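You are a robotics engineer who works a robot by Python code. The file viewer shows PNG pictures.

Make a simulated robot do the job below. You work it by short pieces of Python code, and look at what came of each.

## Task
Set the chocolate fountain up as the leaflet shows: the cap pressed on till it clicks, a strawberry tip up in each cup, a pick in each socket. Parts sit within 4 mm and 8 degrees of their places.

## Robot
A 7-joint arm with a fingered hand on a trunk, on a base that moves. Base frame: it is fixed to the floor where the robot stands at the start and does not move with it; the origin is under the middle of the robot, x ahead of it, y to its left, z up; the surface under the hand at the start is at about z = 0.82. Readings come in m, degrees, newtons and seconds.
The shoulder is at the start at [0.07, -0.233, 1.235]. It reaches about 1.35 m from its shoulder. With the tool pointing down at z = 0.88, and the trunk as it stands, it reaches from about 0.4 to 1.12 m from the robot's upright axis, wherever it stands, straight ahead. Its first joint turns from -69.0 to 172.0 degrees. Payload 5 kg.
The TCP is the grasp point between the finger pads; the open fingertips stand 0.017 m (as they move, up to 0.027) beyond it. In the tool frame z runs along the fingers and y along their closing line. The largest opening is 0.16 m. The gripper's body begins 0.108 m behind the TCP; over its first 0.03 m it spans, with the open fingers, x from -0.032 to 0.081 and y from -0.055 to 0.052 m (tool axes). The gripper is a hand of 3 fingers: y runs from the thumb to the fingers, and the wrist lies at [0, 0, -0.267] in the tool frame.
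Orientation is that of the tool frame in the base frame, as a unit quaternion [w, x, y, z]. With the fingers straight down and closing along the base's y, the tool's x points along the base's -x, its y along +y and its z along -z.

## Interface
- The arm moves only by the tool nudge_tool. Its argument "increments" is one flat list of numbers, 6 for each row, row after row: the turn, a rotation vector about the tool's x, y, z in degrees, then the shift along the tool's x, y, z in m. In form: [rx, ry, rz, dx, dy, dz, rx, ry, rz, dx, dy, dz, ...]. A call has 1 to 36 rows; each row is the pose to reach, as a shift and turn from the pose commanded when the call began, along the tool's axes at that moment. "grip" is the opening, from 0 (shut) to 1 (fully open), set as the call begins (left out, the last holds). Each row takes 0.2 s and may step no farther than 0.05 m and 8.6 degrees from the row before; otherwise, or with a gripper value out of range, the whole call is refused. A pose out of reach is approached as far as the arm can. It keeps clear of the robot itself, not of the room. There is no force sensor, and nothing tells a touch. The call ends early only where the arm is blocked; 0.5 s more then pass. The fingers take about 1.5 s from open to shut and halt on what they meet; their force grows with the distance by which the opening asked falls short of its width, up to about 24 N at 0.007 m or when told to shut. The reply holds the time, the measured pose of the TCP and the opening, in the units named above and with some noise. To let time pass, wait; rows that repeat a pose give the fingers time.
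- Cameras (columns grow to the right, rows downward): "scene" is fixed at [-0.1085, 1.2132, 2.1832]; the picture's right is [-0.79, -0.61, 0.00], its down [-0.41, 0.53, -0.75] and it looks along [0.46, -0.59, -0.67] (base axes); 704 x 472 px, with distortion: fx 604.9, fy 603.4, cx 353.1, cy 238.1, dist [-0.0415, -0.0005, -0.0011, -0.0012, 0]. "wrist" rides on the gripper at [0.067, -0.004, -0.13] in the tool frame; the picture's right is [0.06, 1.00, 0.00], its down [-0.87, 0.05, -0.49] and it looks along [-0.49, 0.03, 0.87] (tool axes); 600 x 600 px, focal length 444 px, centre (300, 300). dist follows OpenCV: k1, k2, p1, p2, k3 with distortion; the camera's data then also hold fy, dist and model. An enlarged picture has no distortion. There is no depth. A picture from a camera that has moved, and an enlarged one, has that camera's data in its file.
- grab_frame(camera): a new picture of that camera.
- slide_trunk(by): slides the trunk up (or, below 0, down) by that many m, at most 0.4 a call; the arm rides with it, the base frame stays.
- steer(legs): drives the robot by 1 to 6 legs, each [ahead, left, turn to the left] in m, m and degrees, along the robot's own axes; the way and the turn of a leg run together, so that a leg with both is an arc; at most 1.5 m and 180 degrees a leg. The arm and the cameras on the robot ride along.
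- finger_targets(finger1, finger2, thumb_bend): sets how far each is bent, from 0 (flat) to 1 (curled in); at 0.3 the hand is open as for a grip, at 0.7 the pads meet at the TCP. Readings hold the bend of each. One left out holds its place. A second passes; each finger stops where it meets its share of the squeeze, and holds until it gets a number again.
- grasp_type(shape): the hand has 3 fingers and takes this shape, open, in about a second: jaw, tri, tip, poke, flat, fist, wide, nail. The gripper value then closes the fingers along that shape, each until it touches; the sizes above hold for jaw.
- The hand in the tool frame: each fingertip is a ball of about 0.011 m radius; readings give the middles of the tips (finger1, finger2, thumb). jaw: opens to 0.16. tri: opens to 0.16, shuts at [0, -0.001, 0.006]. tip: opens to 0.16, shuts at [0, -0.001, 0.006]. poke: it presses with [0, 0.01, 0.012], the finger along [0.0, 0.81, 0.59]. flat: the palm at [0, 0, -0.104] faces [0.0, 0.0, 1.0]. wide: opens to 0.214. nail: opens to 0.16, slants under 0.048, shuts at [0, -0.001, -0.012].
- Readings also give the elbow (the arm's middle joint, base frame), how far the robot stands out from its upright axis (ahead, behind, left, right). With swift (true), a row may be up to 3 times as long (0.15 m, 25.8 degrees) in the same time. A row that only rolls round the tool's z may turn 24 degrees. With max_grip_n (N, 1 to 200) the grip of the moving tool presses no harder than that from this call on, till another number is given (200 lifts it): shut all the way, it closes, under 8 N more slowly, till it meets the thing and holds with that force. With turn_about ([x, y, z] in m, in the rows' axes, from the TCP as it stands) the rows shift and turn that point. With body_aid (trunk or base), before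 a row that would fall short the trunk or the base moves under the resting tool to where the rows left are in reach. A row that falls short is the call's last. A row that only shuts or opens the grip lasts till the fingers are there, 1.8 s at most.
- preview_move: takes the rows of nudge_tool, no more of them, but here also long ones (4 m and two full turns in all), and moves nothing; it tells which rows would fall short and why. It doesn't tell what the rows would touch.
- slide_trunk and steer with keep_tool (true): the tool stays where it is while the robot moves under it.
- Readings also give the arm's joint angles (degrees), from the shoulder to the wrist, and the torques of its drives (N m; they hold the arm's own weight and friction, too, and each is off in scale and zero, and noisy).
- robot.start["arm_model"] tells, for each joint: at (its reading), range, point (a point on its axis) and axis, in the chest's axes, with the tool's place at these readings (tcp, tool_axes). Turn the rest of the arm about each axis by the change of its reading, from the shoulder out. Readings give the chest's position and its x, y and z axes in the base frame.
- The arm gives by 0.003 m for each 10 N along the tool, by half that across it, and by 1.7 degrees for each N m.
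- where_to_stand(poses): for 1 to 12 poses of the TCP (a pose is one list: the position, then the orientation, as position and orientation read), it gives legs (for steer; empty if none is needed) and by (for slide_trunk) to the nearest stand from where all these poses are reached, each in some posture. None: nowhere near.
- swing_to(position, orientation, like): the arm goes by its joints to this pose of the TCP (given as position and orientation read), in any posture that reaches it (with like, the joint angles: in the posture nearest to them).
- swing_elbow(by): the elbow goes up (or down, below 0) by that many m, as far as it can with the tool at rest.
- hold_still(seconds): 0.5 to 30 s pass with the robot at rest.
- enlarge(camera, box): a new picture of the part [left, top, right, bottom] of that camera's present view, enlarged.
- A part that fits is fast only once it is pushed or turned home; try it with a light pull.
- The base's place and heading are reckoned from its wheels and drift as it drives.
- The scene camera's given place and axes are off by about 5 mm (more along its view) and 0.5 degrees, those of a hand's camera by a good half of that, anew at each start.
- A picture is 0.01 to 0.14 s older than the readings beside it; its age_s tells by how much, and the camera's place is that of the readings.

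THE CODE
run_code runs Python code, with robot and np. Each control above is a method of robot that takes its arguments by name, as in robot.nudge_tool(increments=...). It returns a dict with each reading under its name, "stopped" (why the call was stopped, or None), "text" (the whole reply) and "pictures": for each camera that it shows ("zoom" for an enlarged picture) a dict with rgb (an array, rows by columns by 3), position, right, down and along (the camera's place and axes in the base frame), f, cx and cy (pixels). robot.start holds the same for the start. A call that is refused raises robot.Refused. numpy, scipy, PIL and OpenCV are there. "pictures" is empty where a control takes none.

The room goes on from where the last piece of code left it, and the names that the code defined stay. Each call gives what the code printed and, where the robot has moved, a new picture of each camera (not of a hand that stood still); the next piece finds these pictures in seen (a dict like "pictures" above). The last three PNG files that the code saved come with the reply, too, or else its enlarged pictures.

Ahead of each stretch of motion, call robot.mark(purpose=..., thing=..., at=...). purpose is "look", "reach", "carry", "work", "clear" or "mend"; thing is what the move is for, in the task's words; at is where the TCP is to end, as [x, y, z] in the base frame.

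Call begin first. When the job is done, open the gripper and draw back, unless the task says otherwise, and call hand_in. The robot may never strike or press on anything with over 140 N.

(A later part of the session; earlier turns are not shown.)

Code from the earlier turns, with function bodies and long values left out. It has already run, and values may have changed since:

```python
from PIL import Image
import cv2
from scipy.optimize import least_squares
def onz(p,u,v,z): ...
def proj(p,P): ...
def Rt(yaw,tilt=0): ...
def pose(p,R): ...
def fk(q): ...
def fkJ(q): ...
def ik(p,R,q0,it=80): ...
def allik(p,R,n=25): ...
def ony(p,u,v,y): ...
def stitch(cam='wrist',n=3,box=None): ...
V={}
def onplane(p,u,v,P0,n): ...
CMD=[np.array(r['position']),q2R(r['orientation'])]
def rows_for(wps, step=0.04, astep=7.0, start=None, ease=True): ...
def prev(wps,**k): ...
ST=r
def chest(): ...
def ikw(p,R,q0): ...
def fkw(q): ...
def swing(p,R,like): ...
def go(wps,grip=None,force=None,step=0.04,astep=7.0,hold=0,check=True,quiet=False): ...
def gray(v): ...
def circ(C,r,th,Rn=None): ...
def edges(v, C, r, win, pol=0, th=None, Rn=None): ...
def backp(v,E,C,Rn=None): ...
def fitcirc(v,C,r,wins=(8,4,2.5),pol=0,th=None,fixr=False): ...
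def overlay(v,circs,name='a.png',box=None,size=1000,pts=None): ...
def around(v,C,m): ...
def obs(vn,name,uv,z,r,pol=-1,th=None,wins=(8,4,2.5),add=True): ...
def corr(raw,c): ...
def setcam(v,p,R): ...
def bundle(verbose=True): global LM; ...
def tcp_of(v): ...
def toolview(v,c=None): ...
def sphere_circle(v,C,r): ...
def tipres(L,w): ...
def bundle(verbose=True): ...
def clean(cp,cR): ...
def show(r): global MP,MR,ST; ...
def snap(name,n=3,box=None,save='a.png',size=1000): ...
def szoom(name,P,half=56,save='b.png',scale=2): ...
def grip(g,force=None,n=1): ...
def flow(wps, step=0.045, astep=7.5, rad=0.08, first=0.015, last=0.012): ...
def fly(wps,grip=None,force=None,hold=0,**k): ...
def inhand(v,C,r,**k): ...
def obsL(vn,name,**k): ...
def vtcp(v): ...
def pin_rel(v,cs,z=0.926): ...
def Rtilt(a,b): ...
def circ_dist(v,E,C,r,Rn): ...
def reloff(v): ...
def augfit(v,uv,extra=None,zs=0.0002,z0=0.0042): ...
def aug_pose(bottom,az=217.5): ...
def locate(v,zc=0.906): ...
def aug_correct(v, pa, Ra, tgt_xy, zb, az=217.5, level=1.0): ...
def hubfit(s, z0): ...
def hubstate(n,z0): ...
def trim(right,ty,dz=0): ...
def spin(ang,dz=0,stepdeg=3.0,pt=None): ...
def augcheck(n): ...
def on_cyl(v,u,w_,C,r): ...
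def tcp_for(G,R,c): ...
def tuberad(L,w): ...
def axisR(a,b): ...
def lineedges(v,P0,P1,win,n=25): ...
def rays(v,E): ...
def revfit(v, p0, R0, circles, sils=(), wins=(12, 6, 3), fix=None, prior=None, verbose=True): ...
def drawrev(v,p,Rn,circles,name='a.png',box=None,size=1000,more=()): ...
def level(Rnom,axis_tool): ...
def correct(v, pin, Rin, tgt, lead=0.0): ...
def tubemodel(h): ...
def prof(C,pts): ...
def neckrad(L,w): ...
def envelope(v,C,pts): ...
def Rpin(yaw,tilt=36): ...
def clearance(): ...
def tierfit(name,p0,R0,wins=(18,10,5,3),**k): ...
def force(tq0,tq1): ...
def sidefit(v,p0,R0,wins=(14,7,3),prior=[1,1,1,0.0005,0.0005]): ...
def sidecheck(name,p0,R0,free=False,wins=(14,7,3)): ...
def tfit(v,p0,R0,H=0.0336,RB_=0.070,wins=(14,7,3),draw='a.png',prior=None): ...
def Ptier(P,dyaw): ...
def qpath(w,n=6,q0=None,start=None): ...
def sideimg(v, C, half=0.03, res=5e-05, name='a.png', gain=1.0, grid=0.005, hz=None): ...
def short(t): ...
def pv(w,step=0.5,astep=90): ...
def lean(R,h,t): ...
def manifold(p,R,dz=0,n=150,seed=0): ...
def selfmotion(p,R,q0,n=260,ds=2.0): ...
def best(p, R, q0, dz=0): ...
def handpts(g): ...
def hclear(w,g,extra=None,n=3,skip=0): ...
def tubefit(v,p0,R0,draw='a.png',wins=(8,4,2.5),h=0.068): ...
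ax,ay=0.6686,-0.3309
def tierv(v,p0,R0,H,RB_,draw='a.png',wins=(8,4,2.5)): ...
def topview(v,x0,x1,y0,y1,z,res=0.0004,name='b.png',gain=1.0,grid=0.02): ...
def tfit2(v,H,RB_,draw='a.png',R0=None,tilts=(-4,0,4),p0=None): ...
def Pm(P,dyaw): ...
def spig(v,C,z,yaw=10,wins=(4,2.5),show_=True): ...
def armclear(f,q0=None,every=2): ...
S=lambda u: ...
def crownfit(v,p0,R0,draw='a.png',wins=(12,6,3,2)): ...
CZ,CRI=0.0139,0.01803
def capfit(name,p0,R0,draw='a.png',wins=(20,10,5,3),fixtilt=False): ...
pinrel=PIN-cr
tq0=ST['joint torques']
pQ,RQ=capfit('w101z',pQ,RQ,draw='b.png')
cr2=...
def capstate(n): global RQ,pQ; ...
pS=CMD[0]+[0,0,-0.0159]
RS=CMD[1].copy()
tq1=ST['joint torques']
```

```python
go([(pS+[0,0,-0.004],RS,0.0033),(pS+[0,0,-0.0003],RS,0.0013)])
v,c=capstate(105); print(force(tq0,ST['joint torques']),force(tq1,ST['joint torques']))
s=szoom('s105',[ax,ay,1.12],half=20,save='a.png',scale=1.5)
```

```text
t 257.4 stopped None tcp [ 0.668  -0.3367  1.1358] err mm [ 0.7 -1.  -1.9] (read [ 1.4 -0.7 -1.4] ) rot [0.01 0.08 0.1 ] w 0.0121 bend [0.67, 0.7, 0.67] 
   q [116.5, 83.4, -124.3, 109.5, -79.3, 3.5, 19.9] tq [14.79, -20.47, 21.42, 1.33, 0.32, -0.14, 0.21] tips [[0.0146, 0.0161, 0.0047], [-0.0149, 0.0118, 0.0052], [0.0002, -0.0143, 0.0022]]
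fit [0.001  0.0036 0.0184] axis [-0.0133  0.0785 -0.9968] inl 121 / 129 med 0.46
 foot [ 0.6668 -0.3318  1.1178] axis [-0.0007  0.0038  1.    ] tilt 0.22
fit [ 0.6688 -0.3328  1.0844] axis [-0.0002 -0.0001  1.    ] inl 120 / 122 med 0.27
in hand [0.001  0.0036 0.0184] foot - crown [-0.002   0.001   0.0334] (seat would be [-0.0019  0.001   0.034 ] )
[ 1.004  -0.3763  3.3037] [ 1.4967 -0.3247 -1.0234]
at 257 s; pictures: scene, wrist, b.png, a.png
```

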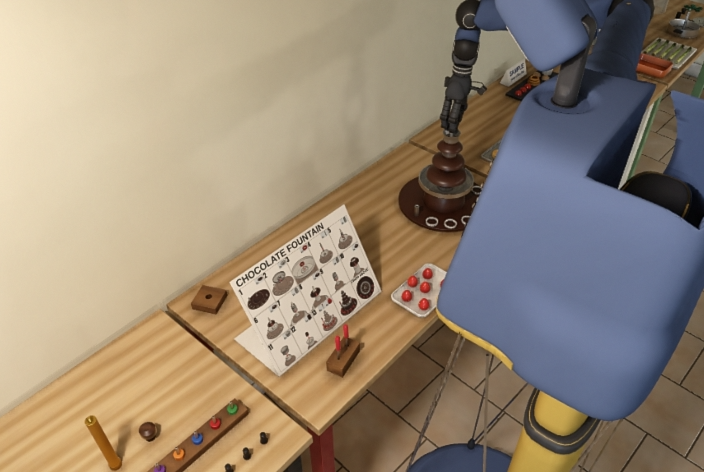

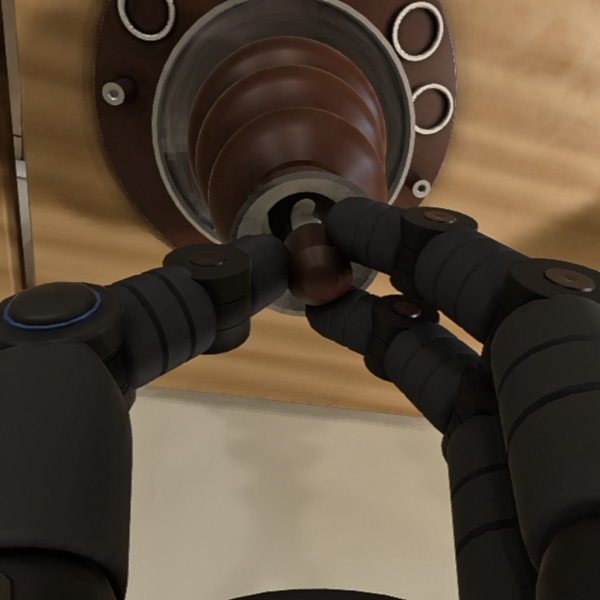

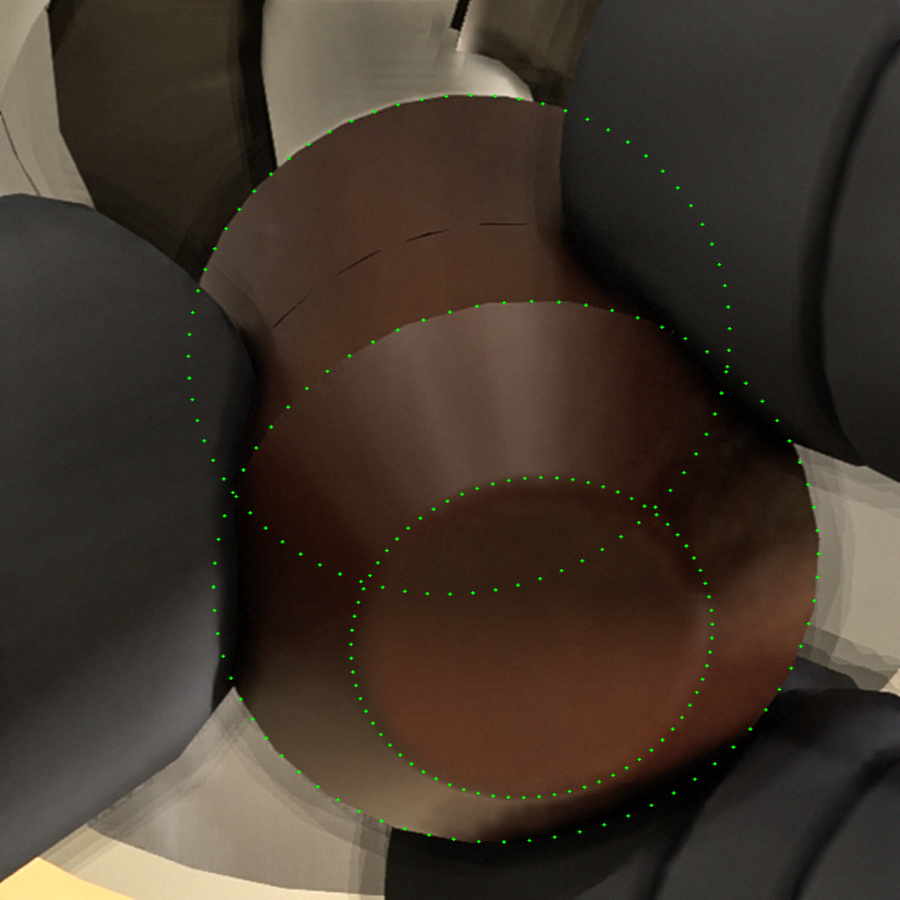

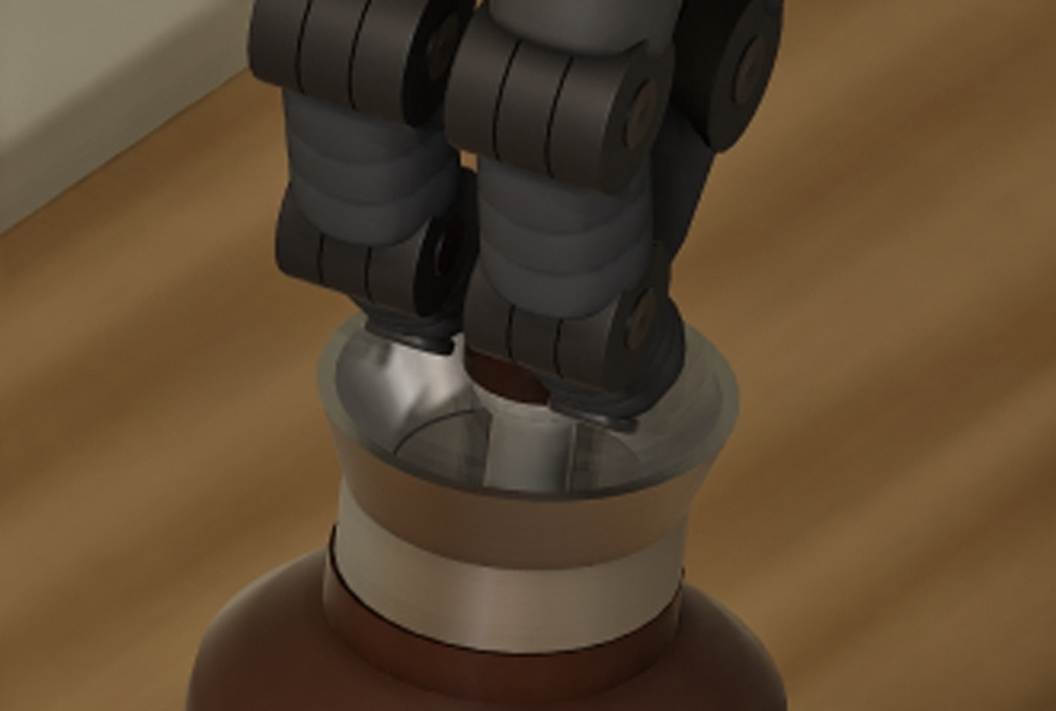

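```python
go([(pS+[0,0,0.0027],RS,0.0015)])
v,c=capstate(106); print(force(tq0,ST['joint torques']),force(tq1,ST['joint torques']))
s=szoom('s106',[ax,ay,1.12],half=20,save='a.png',scale=1.5)
```

```text
t 258.1 stopped None tcp [ 0.6687 -0.3355  1.1404] err mm [ 1.4  0.2 -0.4] (read [ 0.9 -0.5 -0.9] ) rot [ 0.09 -0.    0.12] w 0.0117 bend [0.67, 0.7, 0.67] 
   q [116.6, 83.5, -124.1, 109.7, -79.6, 3.5, 20.1] tq [17.07, -20.47, 22.86, 1.0, 0.36, -0.01, 0.19] tips [[0.0159, 0.0161, 0.0058], [-0.0149, 0.0118, 0.0052], [0.0002, -0.0143, 0.0022]]
fit [0.001  0.0036 0.0188] axis [-0.0123  0.0834 -0.9964] inl 122 / 134 med 0.51
 foot [ 0.6676 -0.3306  1.1219] axis [-0.0035  0.0071  1.    ] tilt 0.45
fit [ 0.6695 -0.3318  1.0863] axis [-0.0001 -0.0001  1.    ] inl 127 / 127 med 0.47
in hand [0.001  0.0036 0.0188] foot - crown [-0.0019  0.0012  0.0355] (seat would be [-0.0019  0.001   0.034 ] )
[ 1.6362  0.5606 -1.1361] [ 2.1313  0.6144 -5.4674]
at 258 s; pictures: scene, wrist, b.png, a.png
```

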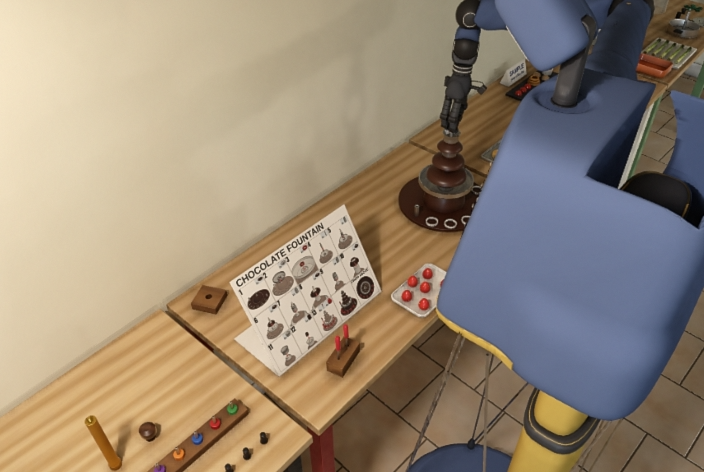

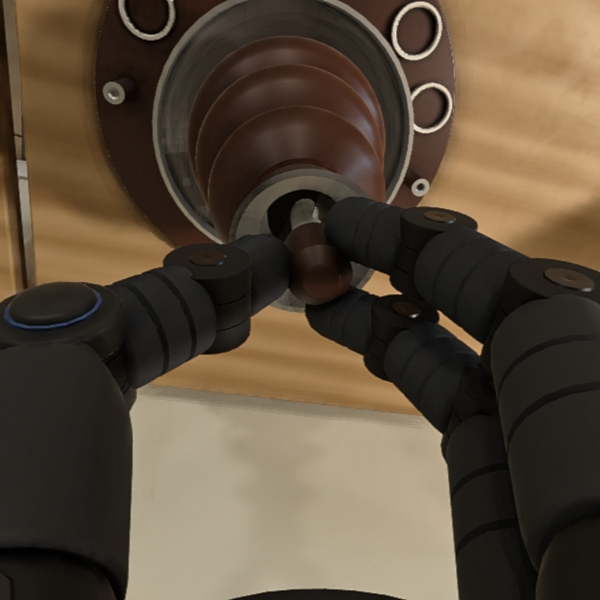

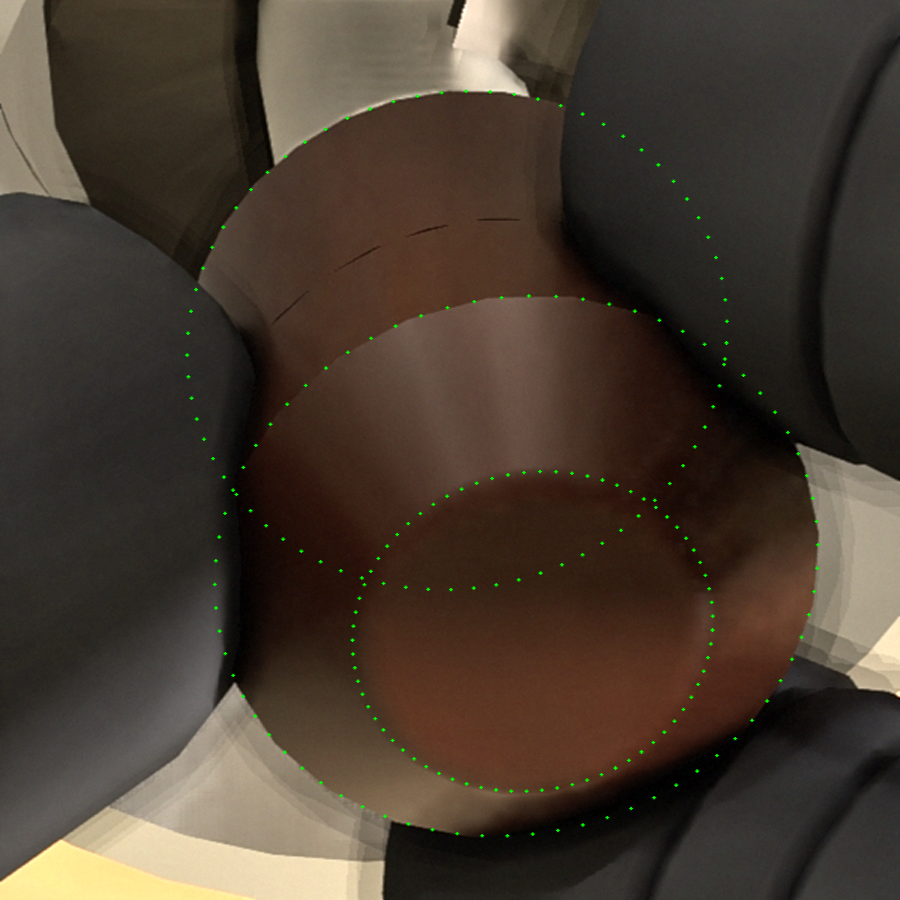

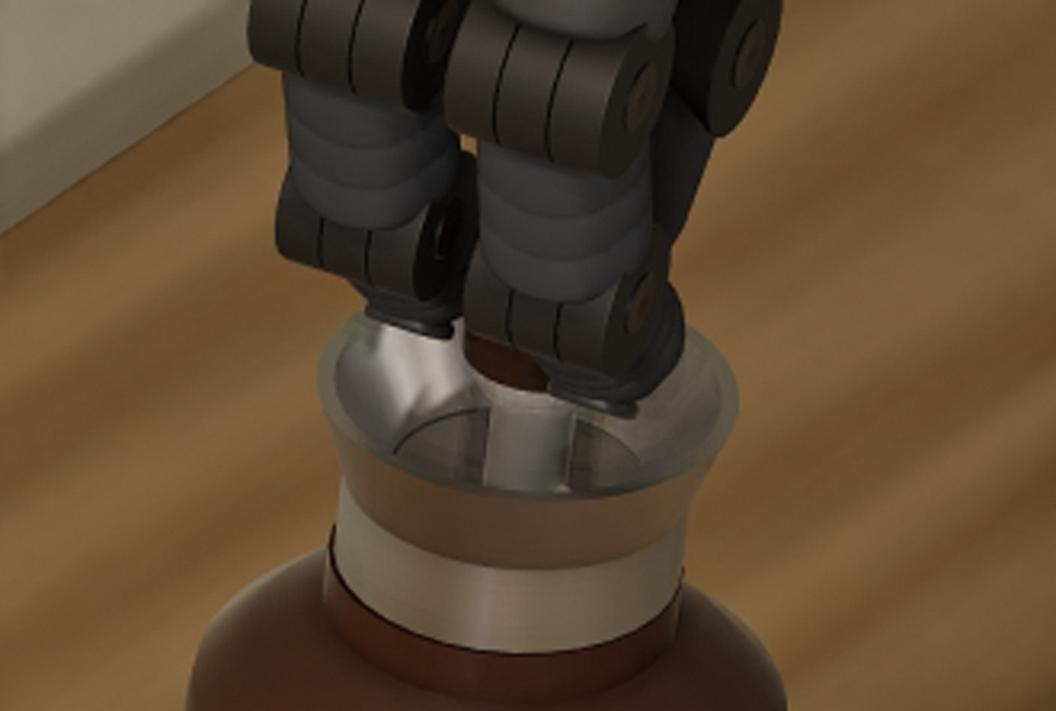

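```python
go([(pS+[0,0,-0.0035],RS,0.0016)])
v,c=capstate(107); print(force(tq0,ST['joint torques']))
s=szoom('s107',[0.49,0.08,0.835],half=42,save='a.png')
s=szoom('s108',[0.52,0.44,0.89],half=42,save='b.png')
```

```text
t 259.3 stopped None tcp [ 0.6686 -0.3354  1.1368] err mm [1.2 0.2 2.3] (read [ 0.8 -0.4  2. ] ) rot [0.08 0.   0.04] w 0.0117 bend [0.67, 0.7, 0.67] 
   q [116.1, 83.4, -124.1, 109.4, -79.2, 3.4, 19.9] tq [13.56, -18.57, 19.32, 1.07, 0.28, -0.18, 0.14] tips [[0.0155, 0.0169, 0.0064], [-0.0149, 0.0118, 0.0052], [-0.0003, -0.0138, 0.0041]]
fit [0.0011 0.0038 0.0181] axis [-0.0125  0.0837 -0.9964] inl 127 / 139 med 0.42
 foot [ 0.6673 -0.3304  1.119 ] axis [-0.0034  0.0076  1.    ] tilt 0.48
fit [ 0.6692 -0.3316  1.0855] axis [-0.0048 -0.0001  1.    ] inl 120 / 121 med 0.27
in hand [0.0011 0.0038 0.0181] foot - crown [-0.002   0.0013  0.0335] (seat would be [-0.0019  0.001   0.034 ] )
[2.3308 1.0222 5.7489]
at 259 s; pictures: scene, wrist, a.png, b.png
```

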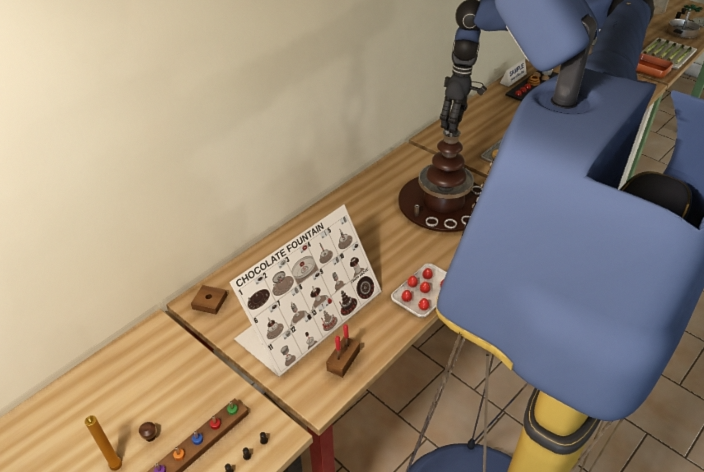

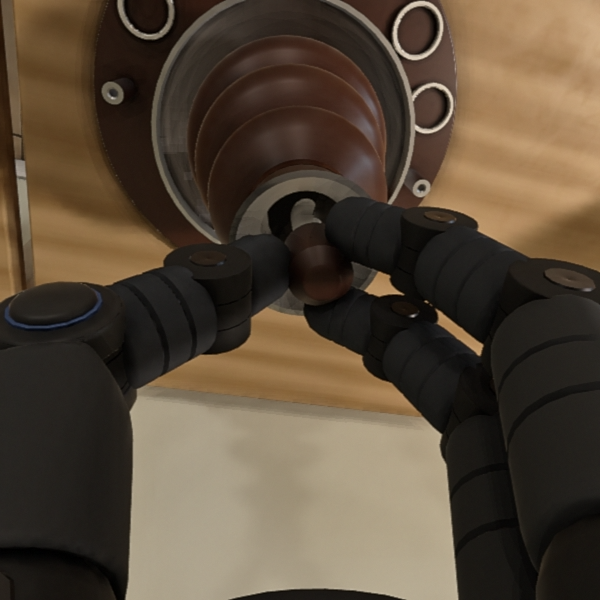

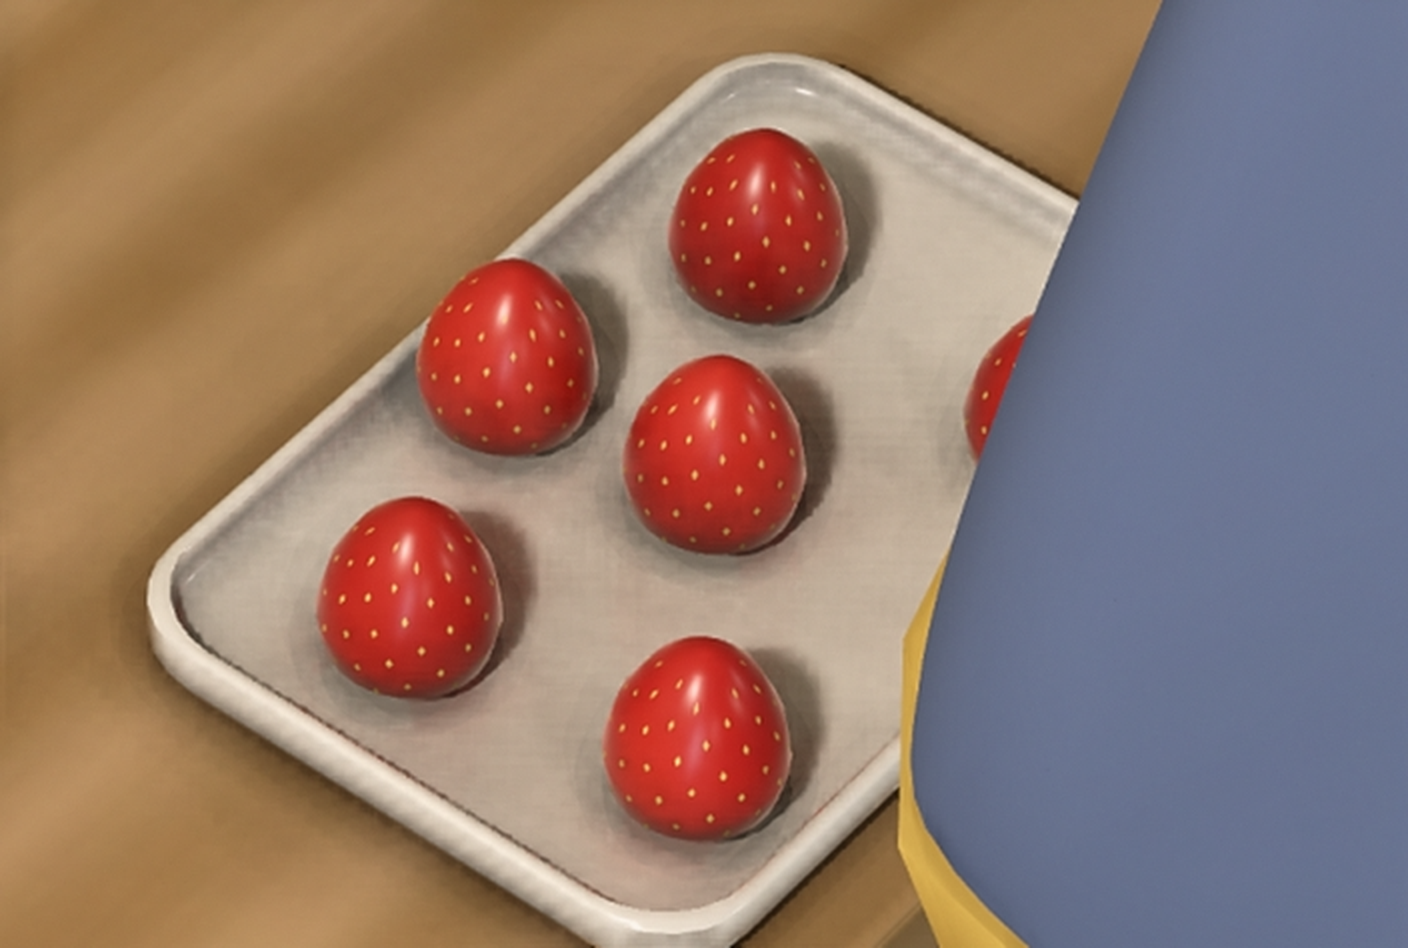

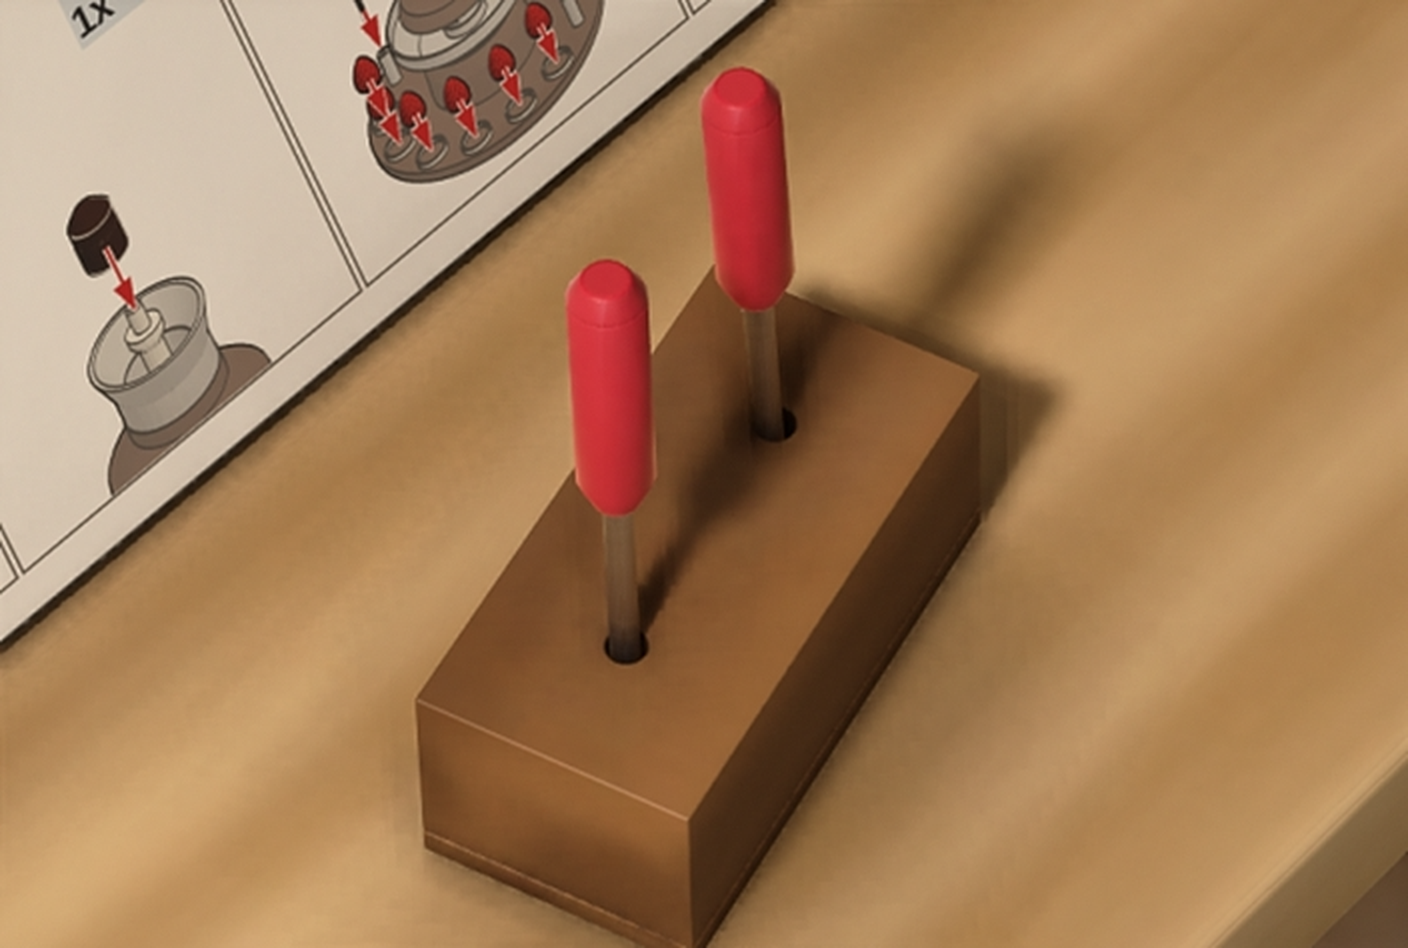

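```python
def seen_in(P,maxd=0.8):
    out=[]
    for k,v in V.items():
        if 'along' not in v: continue
        P=np.array(P); d=(P-v['position'])@v['along']
        if d>0.05:
            u=proj(v,[P])[0]; H,W=v['rgb'].shape[:2]
            if 20<u[0]<W-20 and 20<u[1]<H-20:
                e=v['position']-P; out.append('%s(%.1fpx/mm el%.0f)'%(k,v['f']/d/1000,np.degrees(np.arcsin(e[2]/np.linalg.norm(e)))))
    return ' '.join(out)
print('berries',seen_in([0.49,0.08,0.84])); print('picks',seen_in([0.52,0.44,0.9])); print('cup3',seen_in([0.532,-0.35,0.84])); print('cup6',seen_in([0.636,-0.199,0.84]))
print(LM.keys() if isinstance(LM,dict) else type(LM))
```

```text
berries s3(1.5px/mm el46) sC(1.6px/mm el46) s37(2.1px/mm el46) w41(2.1px/mm el37) w42(2.3px/mm el31) w43(2.5px/mm el21) w44(2.6px/mm el19) w45(2.1px/mm el27) s46(2.1px/mm el46) s71(1.3px/mm el46) s107(2.8px/mm el46)
picks w38(3.8px/mm el19) w39(4.7px/mm el10) w40(4.4px/mm el18) w41(1.4px/mm el22) w42(1.5px/mm el17) w43(1.7px/mm el10) w44(1.7px/mm el8) w45(1.5px/mm el14) s108(3.2px/mm el52)
cup3 s2(1.2px/mm el38) sA(1.8px/mm el38) s7(1.8px/mm el38) s9(1.8px/mm el38) s11(1.8px/mm el38) s17(1.8px/mm el38) s19(1.8px/mm el38) s20(1.8px/mm el38) s71(1.1px/mm el38)
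cup6 w1(3.3px/mm el80) s2(1.3px/mm el40) sB(1.8px/mm el40) w11(4.4px/mm el66) w12(4.5px/mm el38) w26(5.4px/mm el68) w41(3.2px/mm el59) w42(3.6px/mm el52) w43(4.2px/mm el40) w44(4.3px/mm el37) w45(3.2px/mm el44) w65(2.8px/mm el73) w66(3.4px/mm el69) w67(3.9px/mm el66) w68(4.1px/mm el65) s71(1.1px/mm el40) w82(2.9px/mm el73) w83(3.4px/mm el69) w84(3.6px/mm el68) w94(3.1px/mm el72) w95(3.4px/mm el70) w96(3.6px/mm el69) w100(3.0px/mm el71) w101(3.2px/mm el70) w102(3.3px/mm el69) w103(3.3px/mm el69) w104(3.3px/mm el69) w105(3.3px/mm el69) w106(3.3px/mm el69) w107(3.3px/mm el69)
dict_keys(['bigneck', 'collar', 'crown', 'floor', 'hole', 'midneck', 'sockL', 'sockR', 'tubeA', 'tubeB', 'boss', 'collar2', 'floor2', 'ring', 'augcol', 'aug2', 'tube1'])
at 259 s; pictures: none, as the robot has not moved
```

```python
a=overlay(V['w44'],[],None,box=around(V['w44'],[0.49,0.08,0.84],0.09),size=1100); Image.fromarray(np.clip(a*1.3,0,255).astype(np.uint8)).save('a.png'); print(around(V['w44'],[0.49,0.08,0.84],0.09))
sideimg(V['w12'],[0.636,-0.199,0.84],0.05,hz=0.04,res=0.0001,name='b.png',gain=1.3);
sideimg(V['w39'],[0.52,0.44,0.89],0.06,hz=0.08,res=0.00015,name='c.png',gain=1.3);
```

```text
[np.float64(1369.91031903216), np.float64(878.0028396214584), np.float64(1837.277494308201), np.float64(1345.3700148974995)]
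right [-0.1887 -0.982   0.    ] towards [ 0.982  -0.1887  0.    ]
right [ 0.9998 -0.0178  0.    ] towards [0.0178 0.9998 0.    ]
at 259 s; pictures: a.png, b.png, c.png
```

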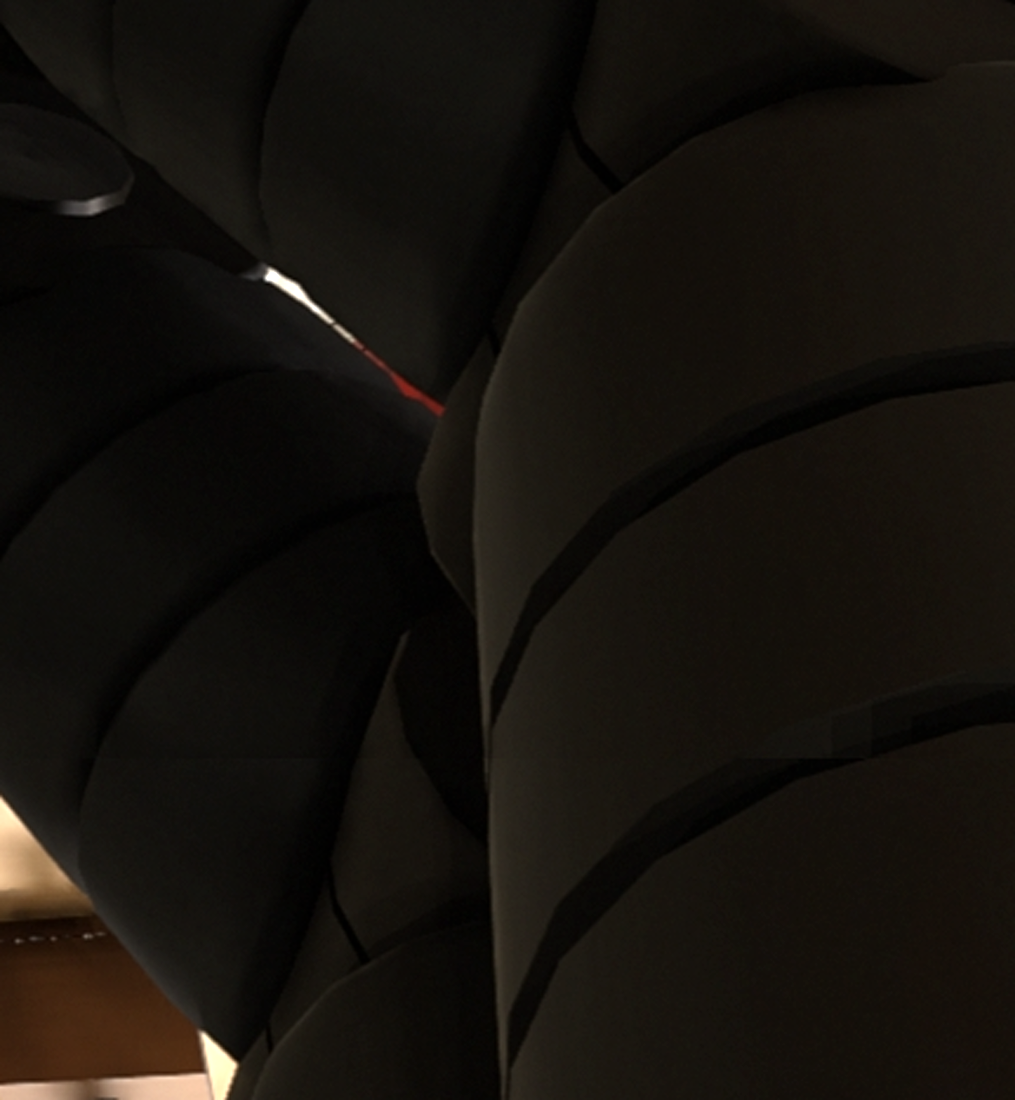

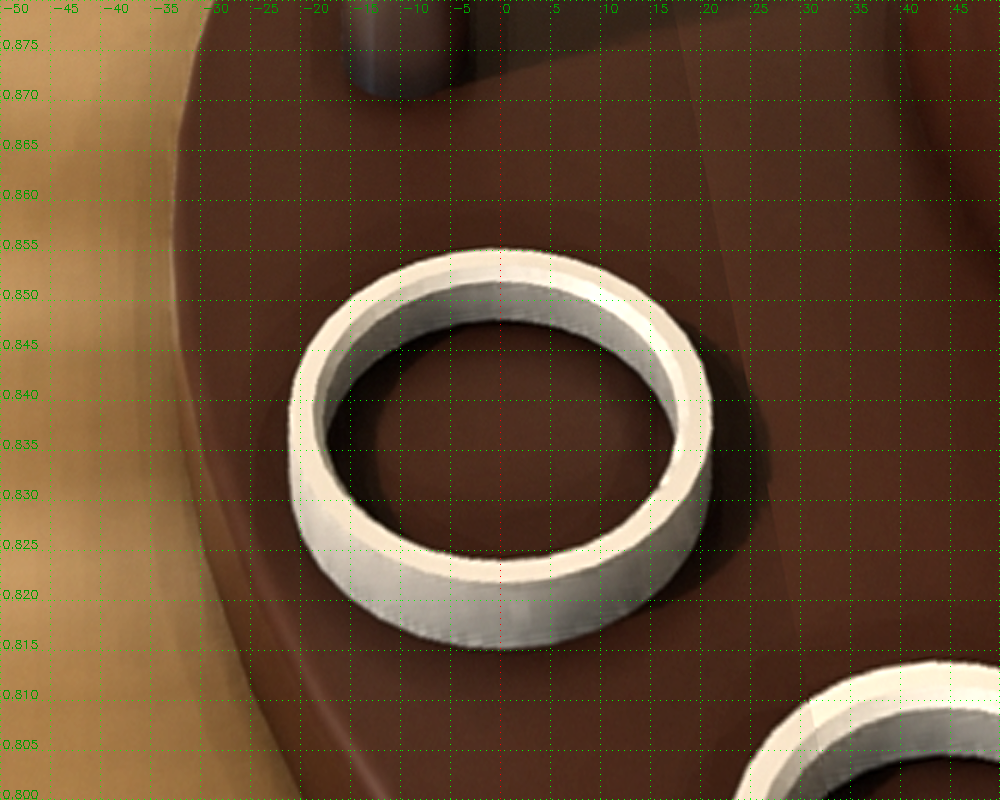

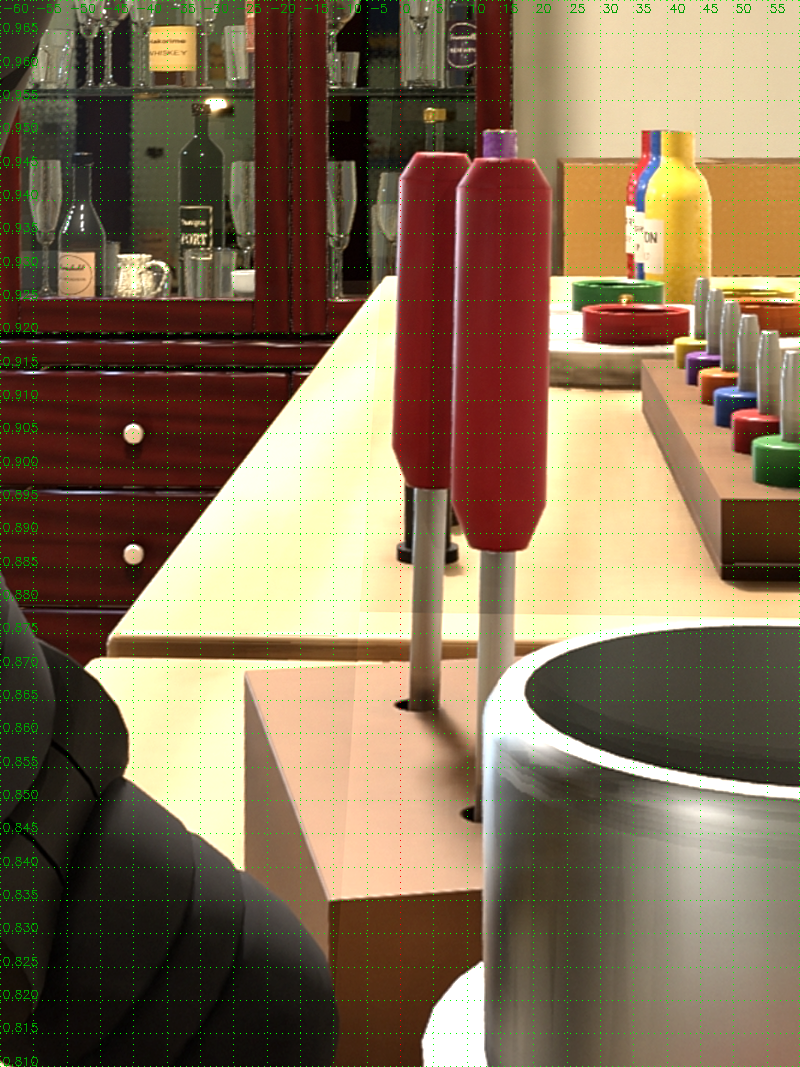

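```python
ims=[]
for k in ('w41','w42','w43','w45'):
    a=overlay(V[k],[],None,box=around(V[k],[0.49,0.08,0.84],0.11),size=500); b=np.zeros((500,500,3),np.uint8); b[:a.shape[0],:a.shape[1]]=a[:500,:500]; ims.append(b)
Image.fromarray(np.vstack([np.hstack(ims[:2]),np.hstack(ims[2:])])).save('a.png')
def redblobs(v,minarea=1500,thr=1.75):
    im=v['rgb'].astype(float); im=cv2.GaussianBlur(im,(0,0),0.8); m=((im[...,0]>thr*im[...,1]+8)&(im[...,0]>thr*im[...,2]+8)).astype(np.uint8)
    m=cv2.morphologyEx(m,cv2.MORPH_OPEN,np.ones((3,3),np.uint8))
    cs,_=cv2.findContours(m,cv2.RETR_EXTERNAL,cv2.CHAIN_APPROX_NONE)
    return [c[:,0,:].astype(float)+0.5 for c in cs if cv2.contourArea(c)>minarea]
s=V['s107']; bl=redblobs(s,thr=1.5); print([(b.mean(0).round(0),len(b)) for b in bl])
def support(v,b,C):
    # normals of the silhouette's tangent planes and their offsets from C
    H=cv2.convexHull(b.astype(np.float32))[:,0,:]; c=H.mean(0); out=[]; o=np.array(v['position'])
    for a in np.radians(np.arange(0,360,10.)):
        d=np.array([np.cos(a),np.sin(a)]); k=np.argmax(b@d); t=np.array([-d[1],d[0]]); q=b[k]+0.5*d
        r=rays(v,np.array([q-t*5,q+t*5,q+d*5])); n=np.cross(r[0],r[1]); n/=np.linalg.norm(n); n*=np.sign(n@r[2])
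        out.append(np.r_[n,n@(o-C)])
    return np.array(out)
for b in bl[:4]:
    m=b.mean(0); C=onz(s,m[0],m[1],0.842); S=support(s,b,C)
    el=np.degrees(np.arcsin(S[:,2])); print(C.round(4)); print(np.c_[el,S[:,3]*1000].round(1)[::2].T)
```

```text
[(array([348., 371.]), 269), (array([205., 300.]), 268), (array([357., 229.]), 263), (array([253., 180.]), 262), (array([379., 115.]), 257)]
[0.4527 0.1417 0.842 ]
[[  4.3  -8.9 -21.4 -32.1 -39.4 -41.5 -37.5 -28.6 -16.8  -3.7   9.6  22.2  33.1  40.5  42.6  38.5  29.4  17.5]
 [ 15.6  16.6  16.9  17.   17.5  17.3  17.3  17.2  16.8  16.3  16.   16.3  17.3  18.4  18.7  18.   16.8  15.8]]
[0.5118 0.1438 0.842 ]
[[  3.3 -10.2 -22.8 -33.4 -40.4 -42.  -37.4 -28.  -15.9  -2.6  10.9  23.6  34.4  41.6  43.1  38.3  28.8  16.6]
 [ 15.3  16.3  16.7  17.4  17.8  17.5  17.6  17.3  17.   16.4  15.8  16.2  17.4  18.2  18.6  17.9  17.2  16. ]]
[0.4869 0.0817 0.842 ]
[[  4.4  -9.2 -22.2 -33.3 -40.9 -43.1 -38.7 -29.4 -17.2  -3.7  10.   23.   34.3  42.1  44.2  39.7  30.2  17.9]
 [ 15.8  16.4  16.9  17.1  17.4  17.2  17.3  17.2  16.7  16.3  16.1  16.3  17.4  18.6  19.   18.2  16.9  15.9]]
[0.5305 0.0835 0.842 ]
[[  3.6 -10.1 -23.1 -34.2 -41.7 -43.4 -38.6 -29.  -16.6  -3.   10.9  24.   35.2  42.8  44.5  39.6  29.8  17.3]
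 [ 15.5  17.1  17.1  17.4  17.6  17.5  17.5  17.2  16.9  16.2  16.   16.4  17.7  18.4  18.6  17.9  16.9  16.1]]
at 259 s; pictures: a.png
```

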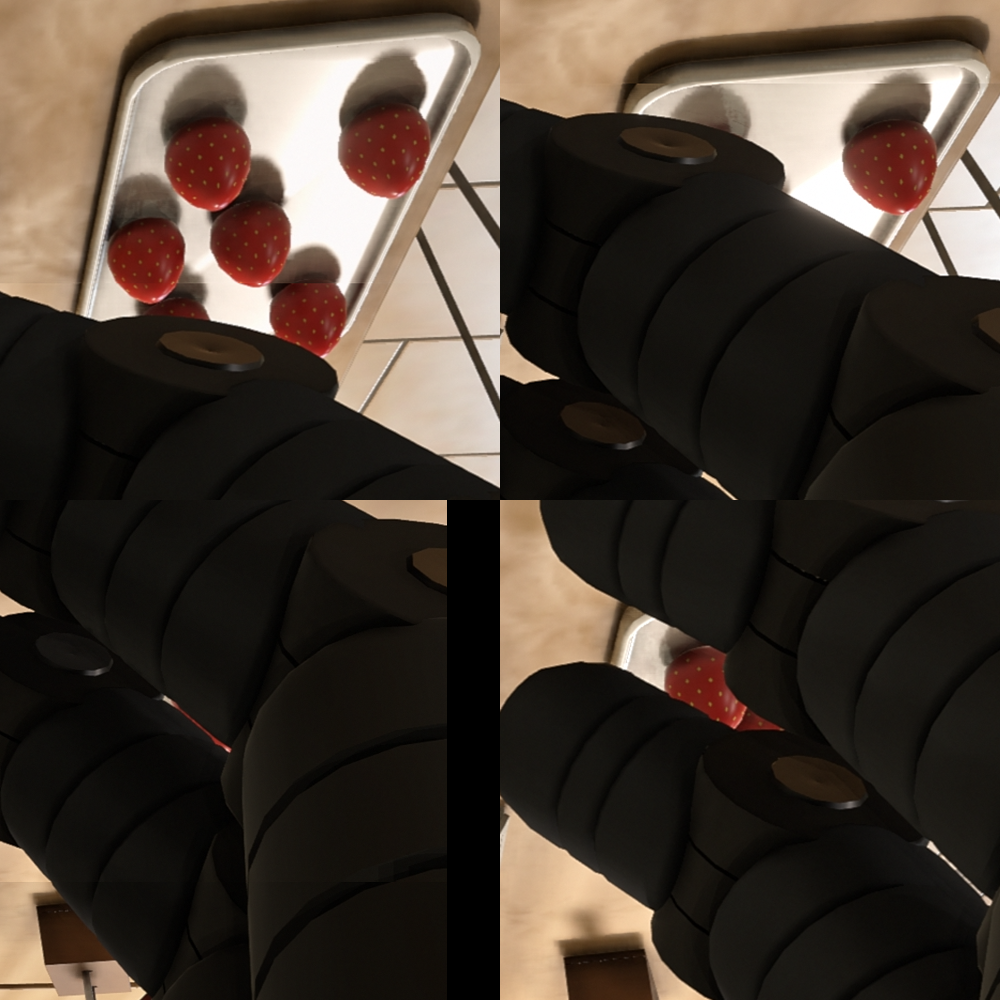

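```python
def egg(par,n=60):
    R,c,k,k2=par; t=np.linspace(0.02,np.pi-0.02,n); return R*np.sin(t)*(1-k*np.cos(t)+k2*np.cos(t)**2),c*np.cos(t)
def hsup(par,N):
    r,z=egg(par); return (np.hypot(N[:,0],N[:,1])[:,None]*r+N[:,2][:,None]*z).max(1)
def berry_edges(v,C,par,win=6,step=10):
    # radial search for the red outline round the predicted silhouette
    im=v['rgb'].astype(np.float32); red=(im[...,0]-im[...,1])/(im[...,0]+im[...,1]+20); o=np.array(v['position']); d=C-o; D=np.linalg.norm(d); d/=D
    e1=np.cross(d,[0,0,1.]); e1/=np.linalg.norm(e1); e2=np.cross(e1,d); r,z=egg(par); out=[]
    for a in np.radians(np.arange(0,360,step)):
        n0=e1*np.cos(a)+e2*np.sin(a); n=n0.copy()
        for it in range(2): h=hsup(par,n[None])[0]; n=n0*np.sqrt(1-(h/D)**2)-d*h/D
        nh=np.hypot(n[0],n[1]); k=np.argmax(nh*r+n[2]*z); P=C+np.r_[n[:2]/nh*r[k],z[k]]
        ts=np.arange(-win,win+.01,0.25)*D/v['f']; px=proj(v,P+ts[:,None]*n)-0.5
        if px.min()<1 or px[:,0].max()>im.shape[1]-2 or px[:,1].max()>im.shape[0]-2: continue
        g=cv2.remap(red,px[:,0:1].astype(np.float32),px[:,1:2].astype(np.float32),cv2.INTER_LINEAR).ravel()
        inn=np.median(g[:5]); outv=np.median(g[-5:])
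        if inn-outv<0.15 or outv>0.33: continue
        th=(inn+outv)/2; j=np.where(g>th)[0].max()
        if j>=len(g)-1: continue
        t=ts[j]+(g[j]-th)/(g[j]-g[j+1])*(ts[1]-ts[0]); Q=P+t*n; rr=(Q-o)/np.linalg.norm(Q-o); nn=n-rr*(n@rr); nn/=np.linalg.norm(nn)
        out.append(np.r_[nn,nn@o,v['f']/D,proj(v,[Q])[0]])
    return np.array(out).reshape(-1,7)
BX=np.array([[0.4527,0.1417],[0.5118,0.1438],[0.4869,0.0817],[0.5305,0.0835],[0.511,0.026],[0.447,0.022]]); bz=0.842; par=np.array([0.016,0.020,0.2,0.0])
views=['s107','sC','s3','w41','w42']
for win in (14,8,4,3):
    obsE=[(i,k,berry_edges(V[k],np.r_[BX[i],bz],par,win)) for i in range(6) for k in views]
    def res(x):
        o=[]
        for i,k,E in obsE:
            if len(E): o.append((E[:,3]-E[:,:3]@np.r_[x[2*i:2*i+2],x[12]]-hsup(x[13:17],E[:,:3]))*1000)
        return np.r_[np.concatenate(o),x[16]*3]
    s_=least_squares(res,np.r_[BX.ravel(),bz,par],x_scale=[.001]*15+[.05]*2,loss='cauchy',f_scale=0.5); x=s_.x; BX=x[:12].reshape(6,2); bz=x[12]; par=x[13:]
print(BX.round(4),bz,par,np.median(np.abs(res(x))),[(i,k,len(E)) for i,k,E in obsE])
r,z=egg(par,24); print(np.c_[(bz+z),r*1000].round(4).T)
```

```text
[[0.4551 0.1377]
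 [0.5144 0.14  ]
 [0.4895 0.0775]
 [0.533  0.0795]
 [0.5141 0.0232]
 [0.4457 0.03  ]] 0.8398598062460593 [0.0151 0.0194 0.2691 0.0906] 0.10893817937113887 [(0, 's107', 36), (0, 'sC', 36), (0, 's3', 36), (0, 'w41', 24), (0, 'w42', 0), (1, 's107', 34), (1, 'sC', 36), (1, 's3', 36), (1, 'w41', 9), (1, 'w42', 0), (2, 's107', 36), (2, 'sC', 36), (2, 's3', 36), (2, 'w41', 31), (2, 'w42', 0), (3, 's107', 36), (3, 'sC', 36), (3, 's3', 36), (3, 'w41', 29), (3, 'w42', 0), (4, 's107', 36), (4, 'sC', 36), (4, 's3', 36), (4, 'w41', 30), (4, 'w42', 0), (5, 's107', 9), (5, 'sC', 17), (5, 's3', 36), (5, 'w41', 32), (5, 'w42', 31)]
[[ 0.8593  0.8591  0.8585  0.8576  0.8563  0.8548  0.853   0.8509  0.8487  0.8463  0.8438  0.8412  0.8385  0.836   0.8334  0.831   0.8288  0.8267  0.8249  0.8234  0.8221  0.8212  0.8206  0.8204]
 [ 0.2482  1.9166  3.5619  5.1652  6.7106  8.1844  9.5751 10.8718 12.062  13.13   14.0543 14.8069 15.3536 15.6546 15.6684 15.3549 14.681  13.6254 12.1828 10.3681  8.2174  5.788   3.1558  0.4108]]
at 259 s; pictures: none, as the robot has not moved
```

```python
def onx(tv,u,v_,x):
    o=np.array(tv['position']); d=rays(tv,np.array([[u*3,v_*3]]))[0]; return (o+d*(x-o[0])/d[0]).round(4)
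tv=toolview(V['w64'])
print('bend .62 f1',onx(tv,468,217,0.0255),onx(tv,583,283,0.026),'th',onx(tv,172,257,0.012),onx(tv,25,312,0.014),V['w64']['read']['fingertips'])
print('bend .52 f1',onx(tv,533,225,0.0255),'th',onx(tv,105,255,0.012),V['w63']['read']['fingertips'])
print('bend .67 f1',onx(tv,437,215,0.0255),onx(tv,565,277,0.026),'th',onx(tv,205,258,0.012),onx(tv,50,305,0.014))
# cups
guess=[np.array([ax,ay])+0.138*np.array([np.cos(a),np.sin(a)]) for a in np.radians(np.linspace(238.5,103.8,6))]
for i,g in enumerate(guess):
    o=[]
    for k in ('w1','w11','w12','w26','w41','w65','w82','w94','w100','w107'):
        v=V[k]; P=np.r_[g,0.8385]; u=proj(v,[P])[0]; m=0.022*v['f']/((P-v['position'])@v['along'])
        if (P-v['position'])@v['along']>0 and (u>m*0.3).all() and (u<v['rgb'].shape[0]-m*0.3).all():
            try:
                f=fitcirc(v,P,0.0212,wins=(14,7,3),pol=-1,fixr=True)
                if f['n']>30: o.append('%s %s n%d'%(k,f['C'][:2].round(4),f['n']))
            except Exception as e: pass
    print(i+1,g.round(4),o)
```

```text
bend .62 f1 [ 0.0255  0.046  -0.0074] [ 0.026   0.0565 -0.0486] th [ 0.012  -0.0377 -0.0172] [ 0.014  -0.059  -0.0524] [[0.0146, 0.0256, 0.0061], [-0.0142, 0.0266, 0.0059], [0.0, -0.0268, 0.0034]]
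bend .52 f1 [ 0.0255  0.0635 -0.0111] th [ 0.012  -0.0558 -0.0183] [[0.0149, 0.0462, 0.0055], [-0.0149, 0.0468, 0.0056], [0.0, -0.048, 0.0035]]
bend .67 f1 [ 0.0255  0.037  -0.0073] [ 0.026   0.054  -0.0461] th [ 0.012  -0.0287 -0.0166] [ 0.014  -0.0555 -0.0491]
1 [ 0.5965 -0.4486] ['w1 [ 0.5981 -0.4494] n69', 'w11 [ 0.598  -0.4495] n87', 'w65 [ 0.5977 -0.4487] n51', 'w82 [ 0.5966 -0.449 ] n50', 'w94 [ 0.599  -0.4481] n55', 'w100 [ 0.5983 -0.4479] n55']
2 [ 0.551  -0.4031] []
3 [ 0.531 -0.342] []
4 [ 0.5409 -0.2785] ['w12 [ 0.5429 -0.2798] n33']
5 [ 0.5785 -0.2263] ['w1 [ 0.5794 -0.2276] n62', 'w11 [ 0.5792 -0.2273] n72', 'w12 [ 0.5806 -0.2282] n84', 'w65 [ 0.5792 -0.2273] n90', 'w82 [ 0.5781 -0.2274] n90', 'w94 [ 0.5807 -0.2263] n90', 'w100 [ 0.5799 -0.2263] n90', 'w107 [ 0.58   -0.2266] n88']
6 [ 0.6357 -0.1969] ['w1 [ 0.6364 -0.1988] n90', 'w11 [ 0.6363 -0.1985] n73', 'w12 [ 0.6376 -0.1993] n87', 'w65 [ 0.6361 -0.1986] n81', 'w82 [ 0.635  -0.1987] n88', 'w94 [ 0.6377 -0.1976] n82', 'w100 [ 0.6369 -0.1977] n79', 'w107 [ 0.637  -0.1979] n71']
at 259 s; pictures: none, as the robot has not moved
```

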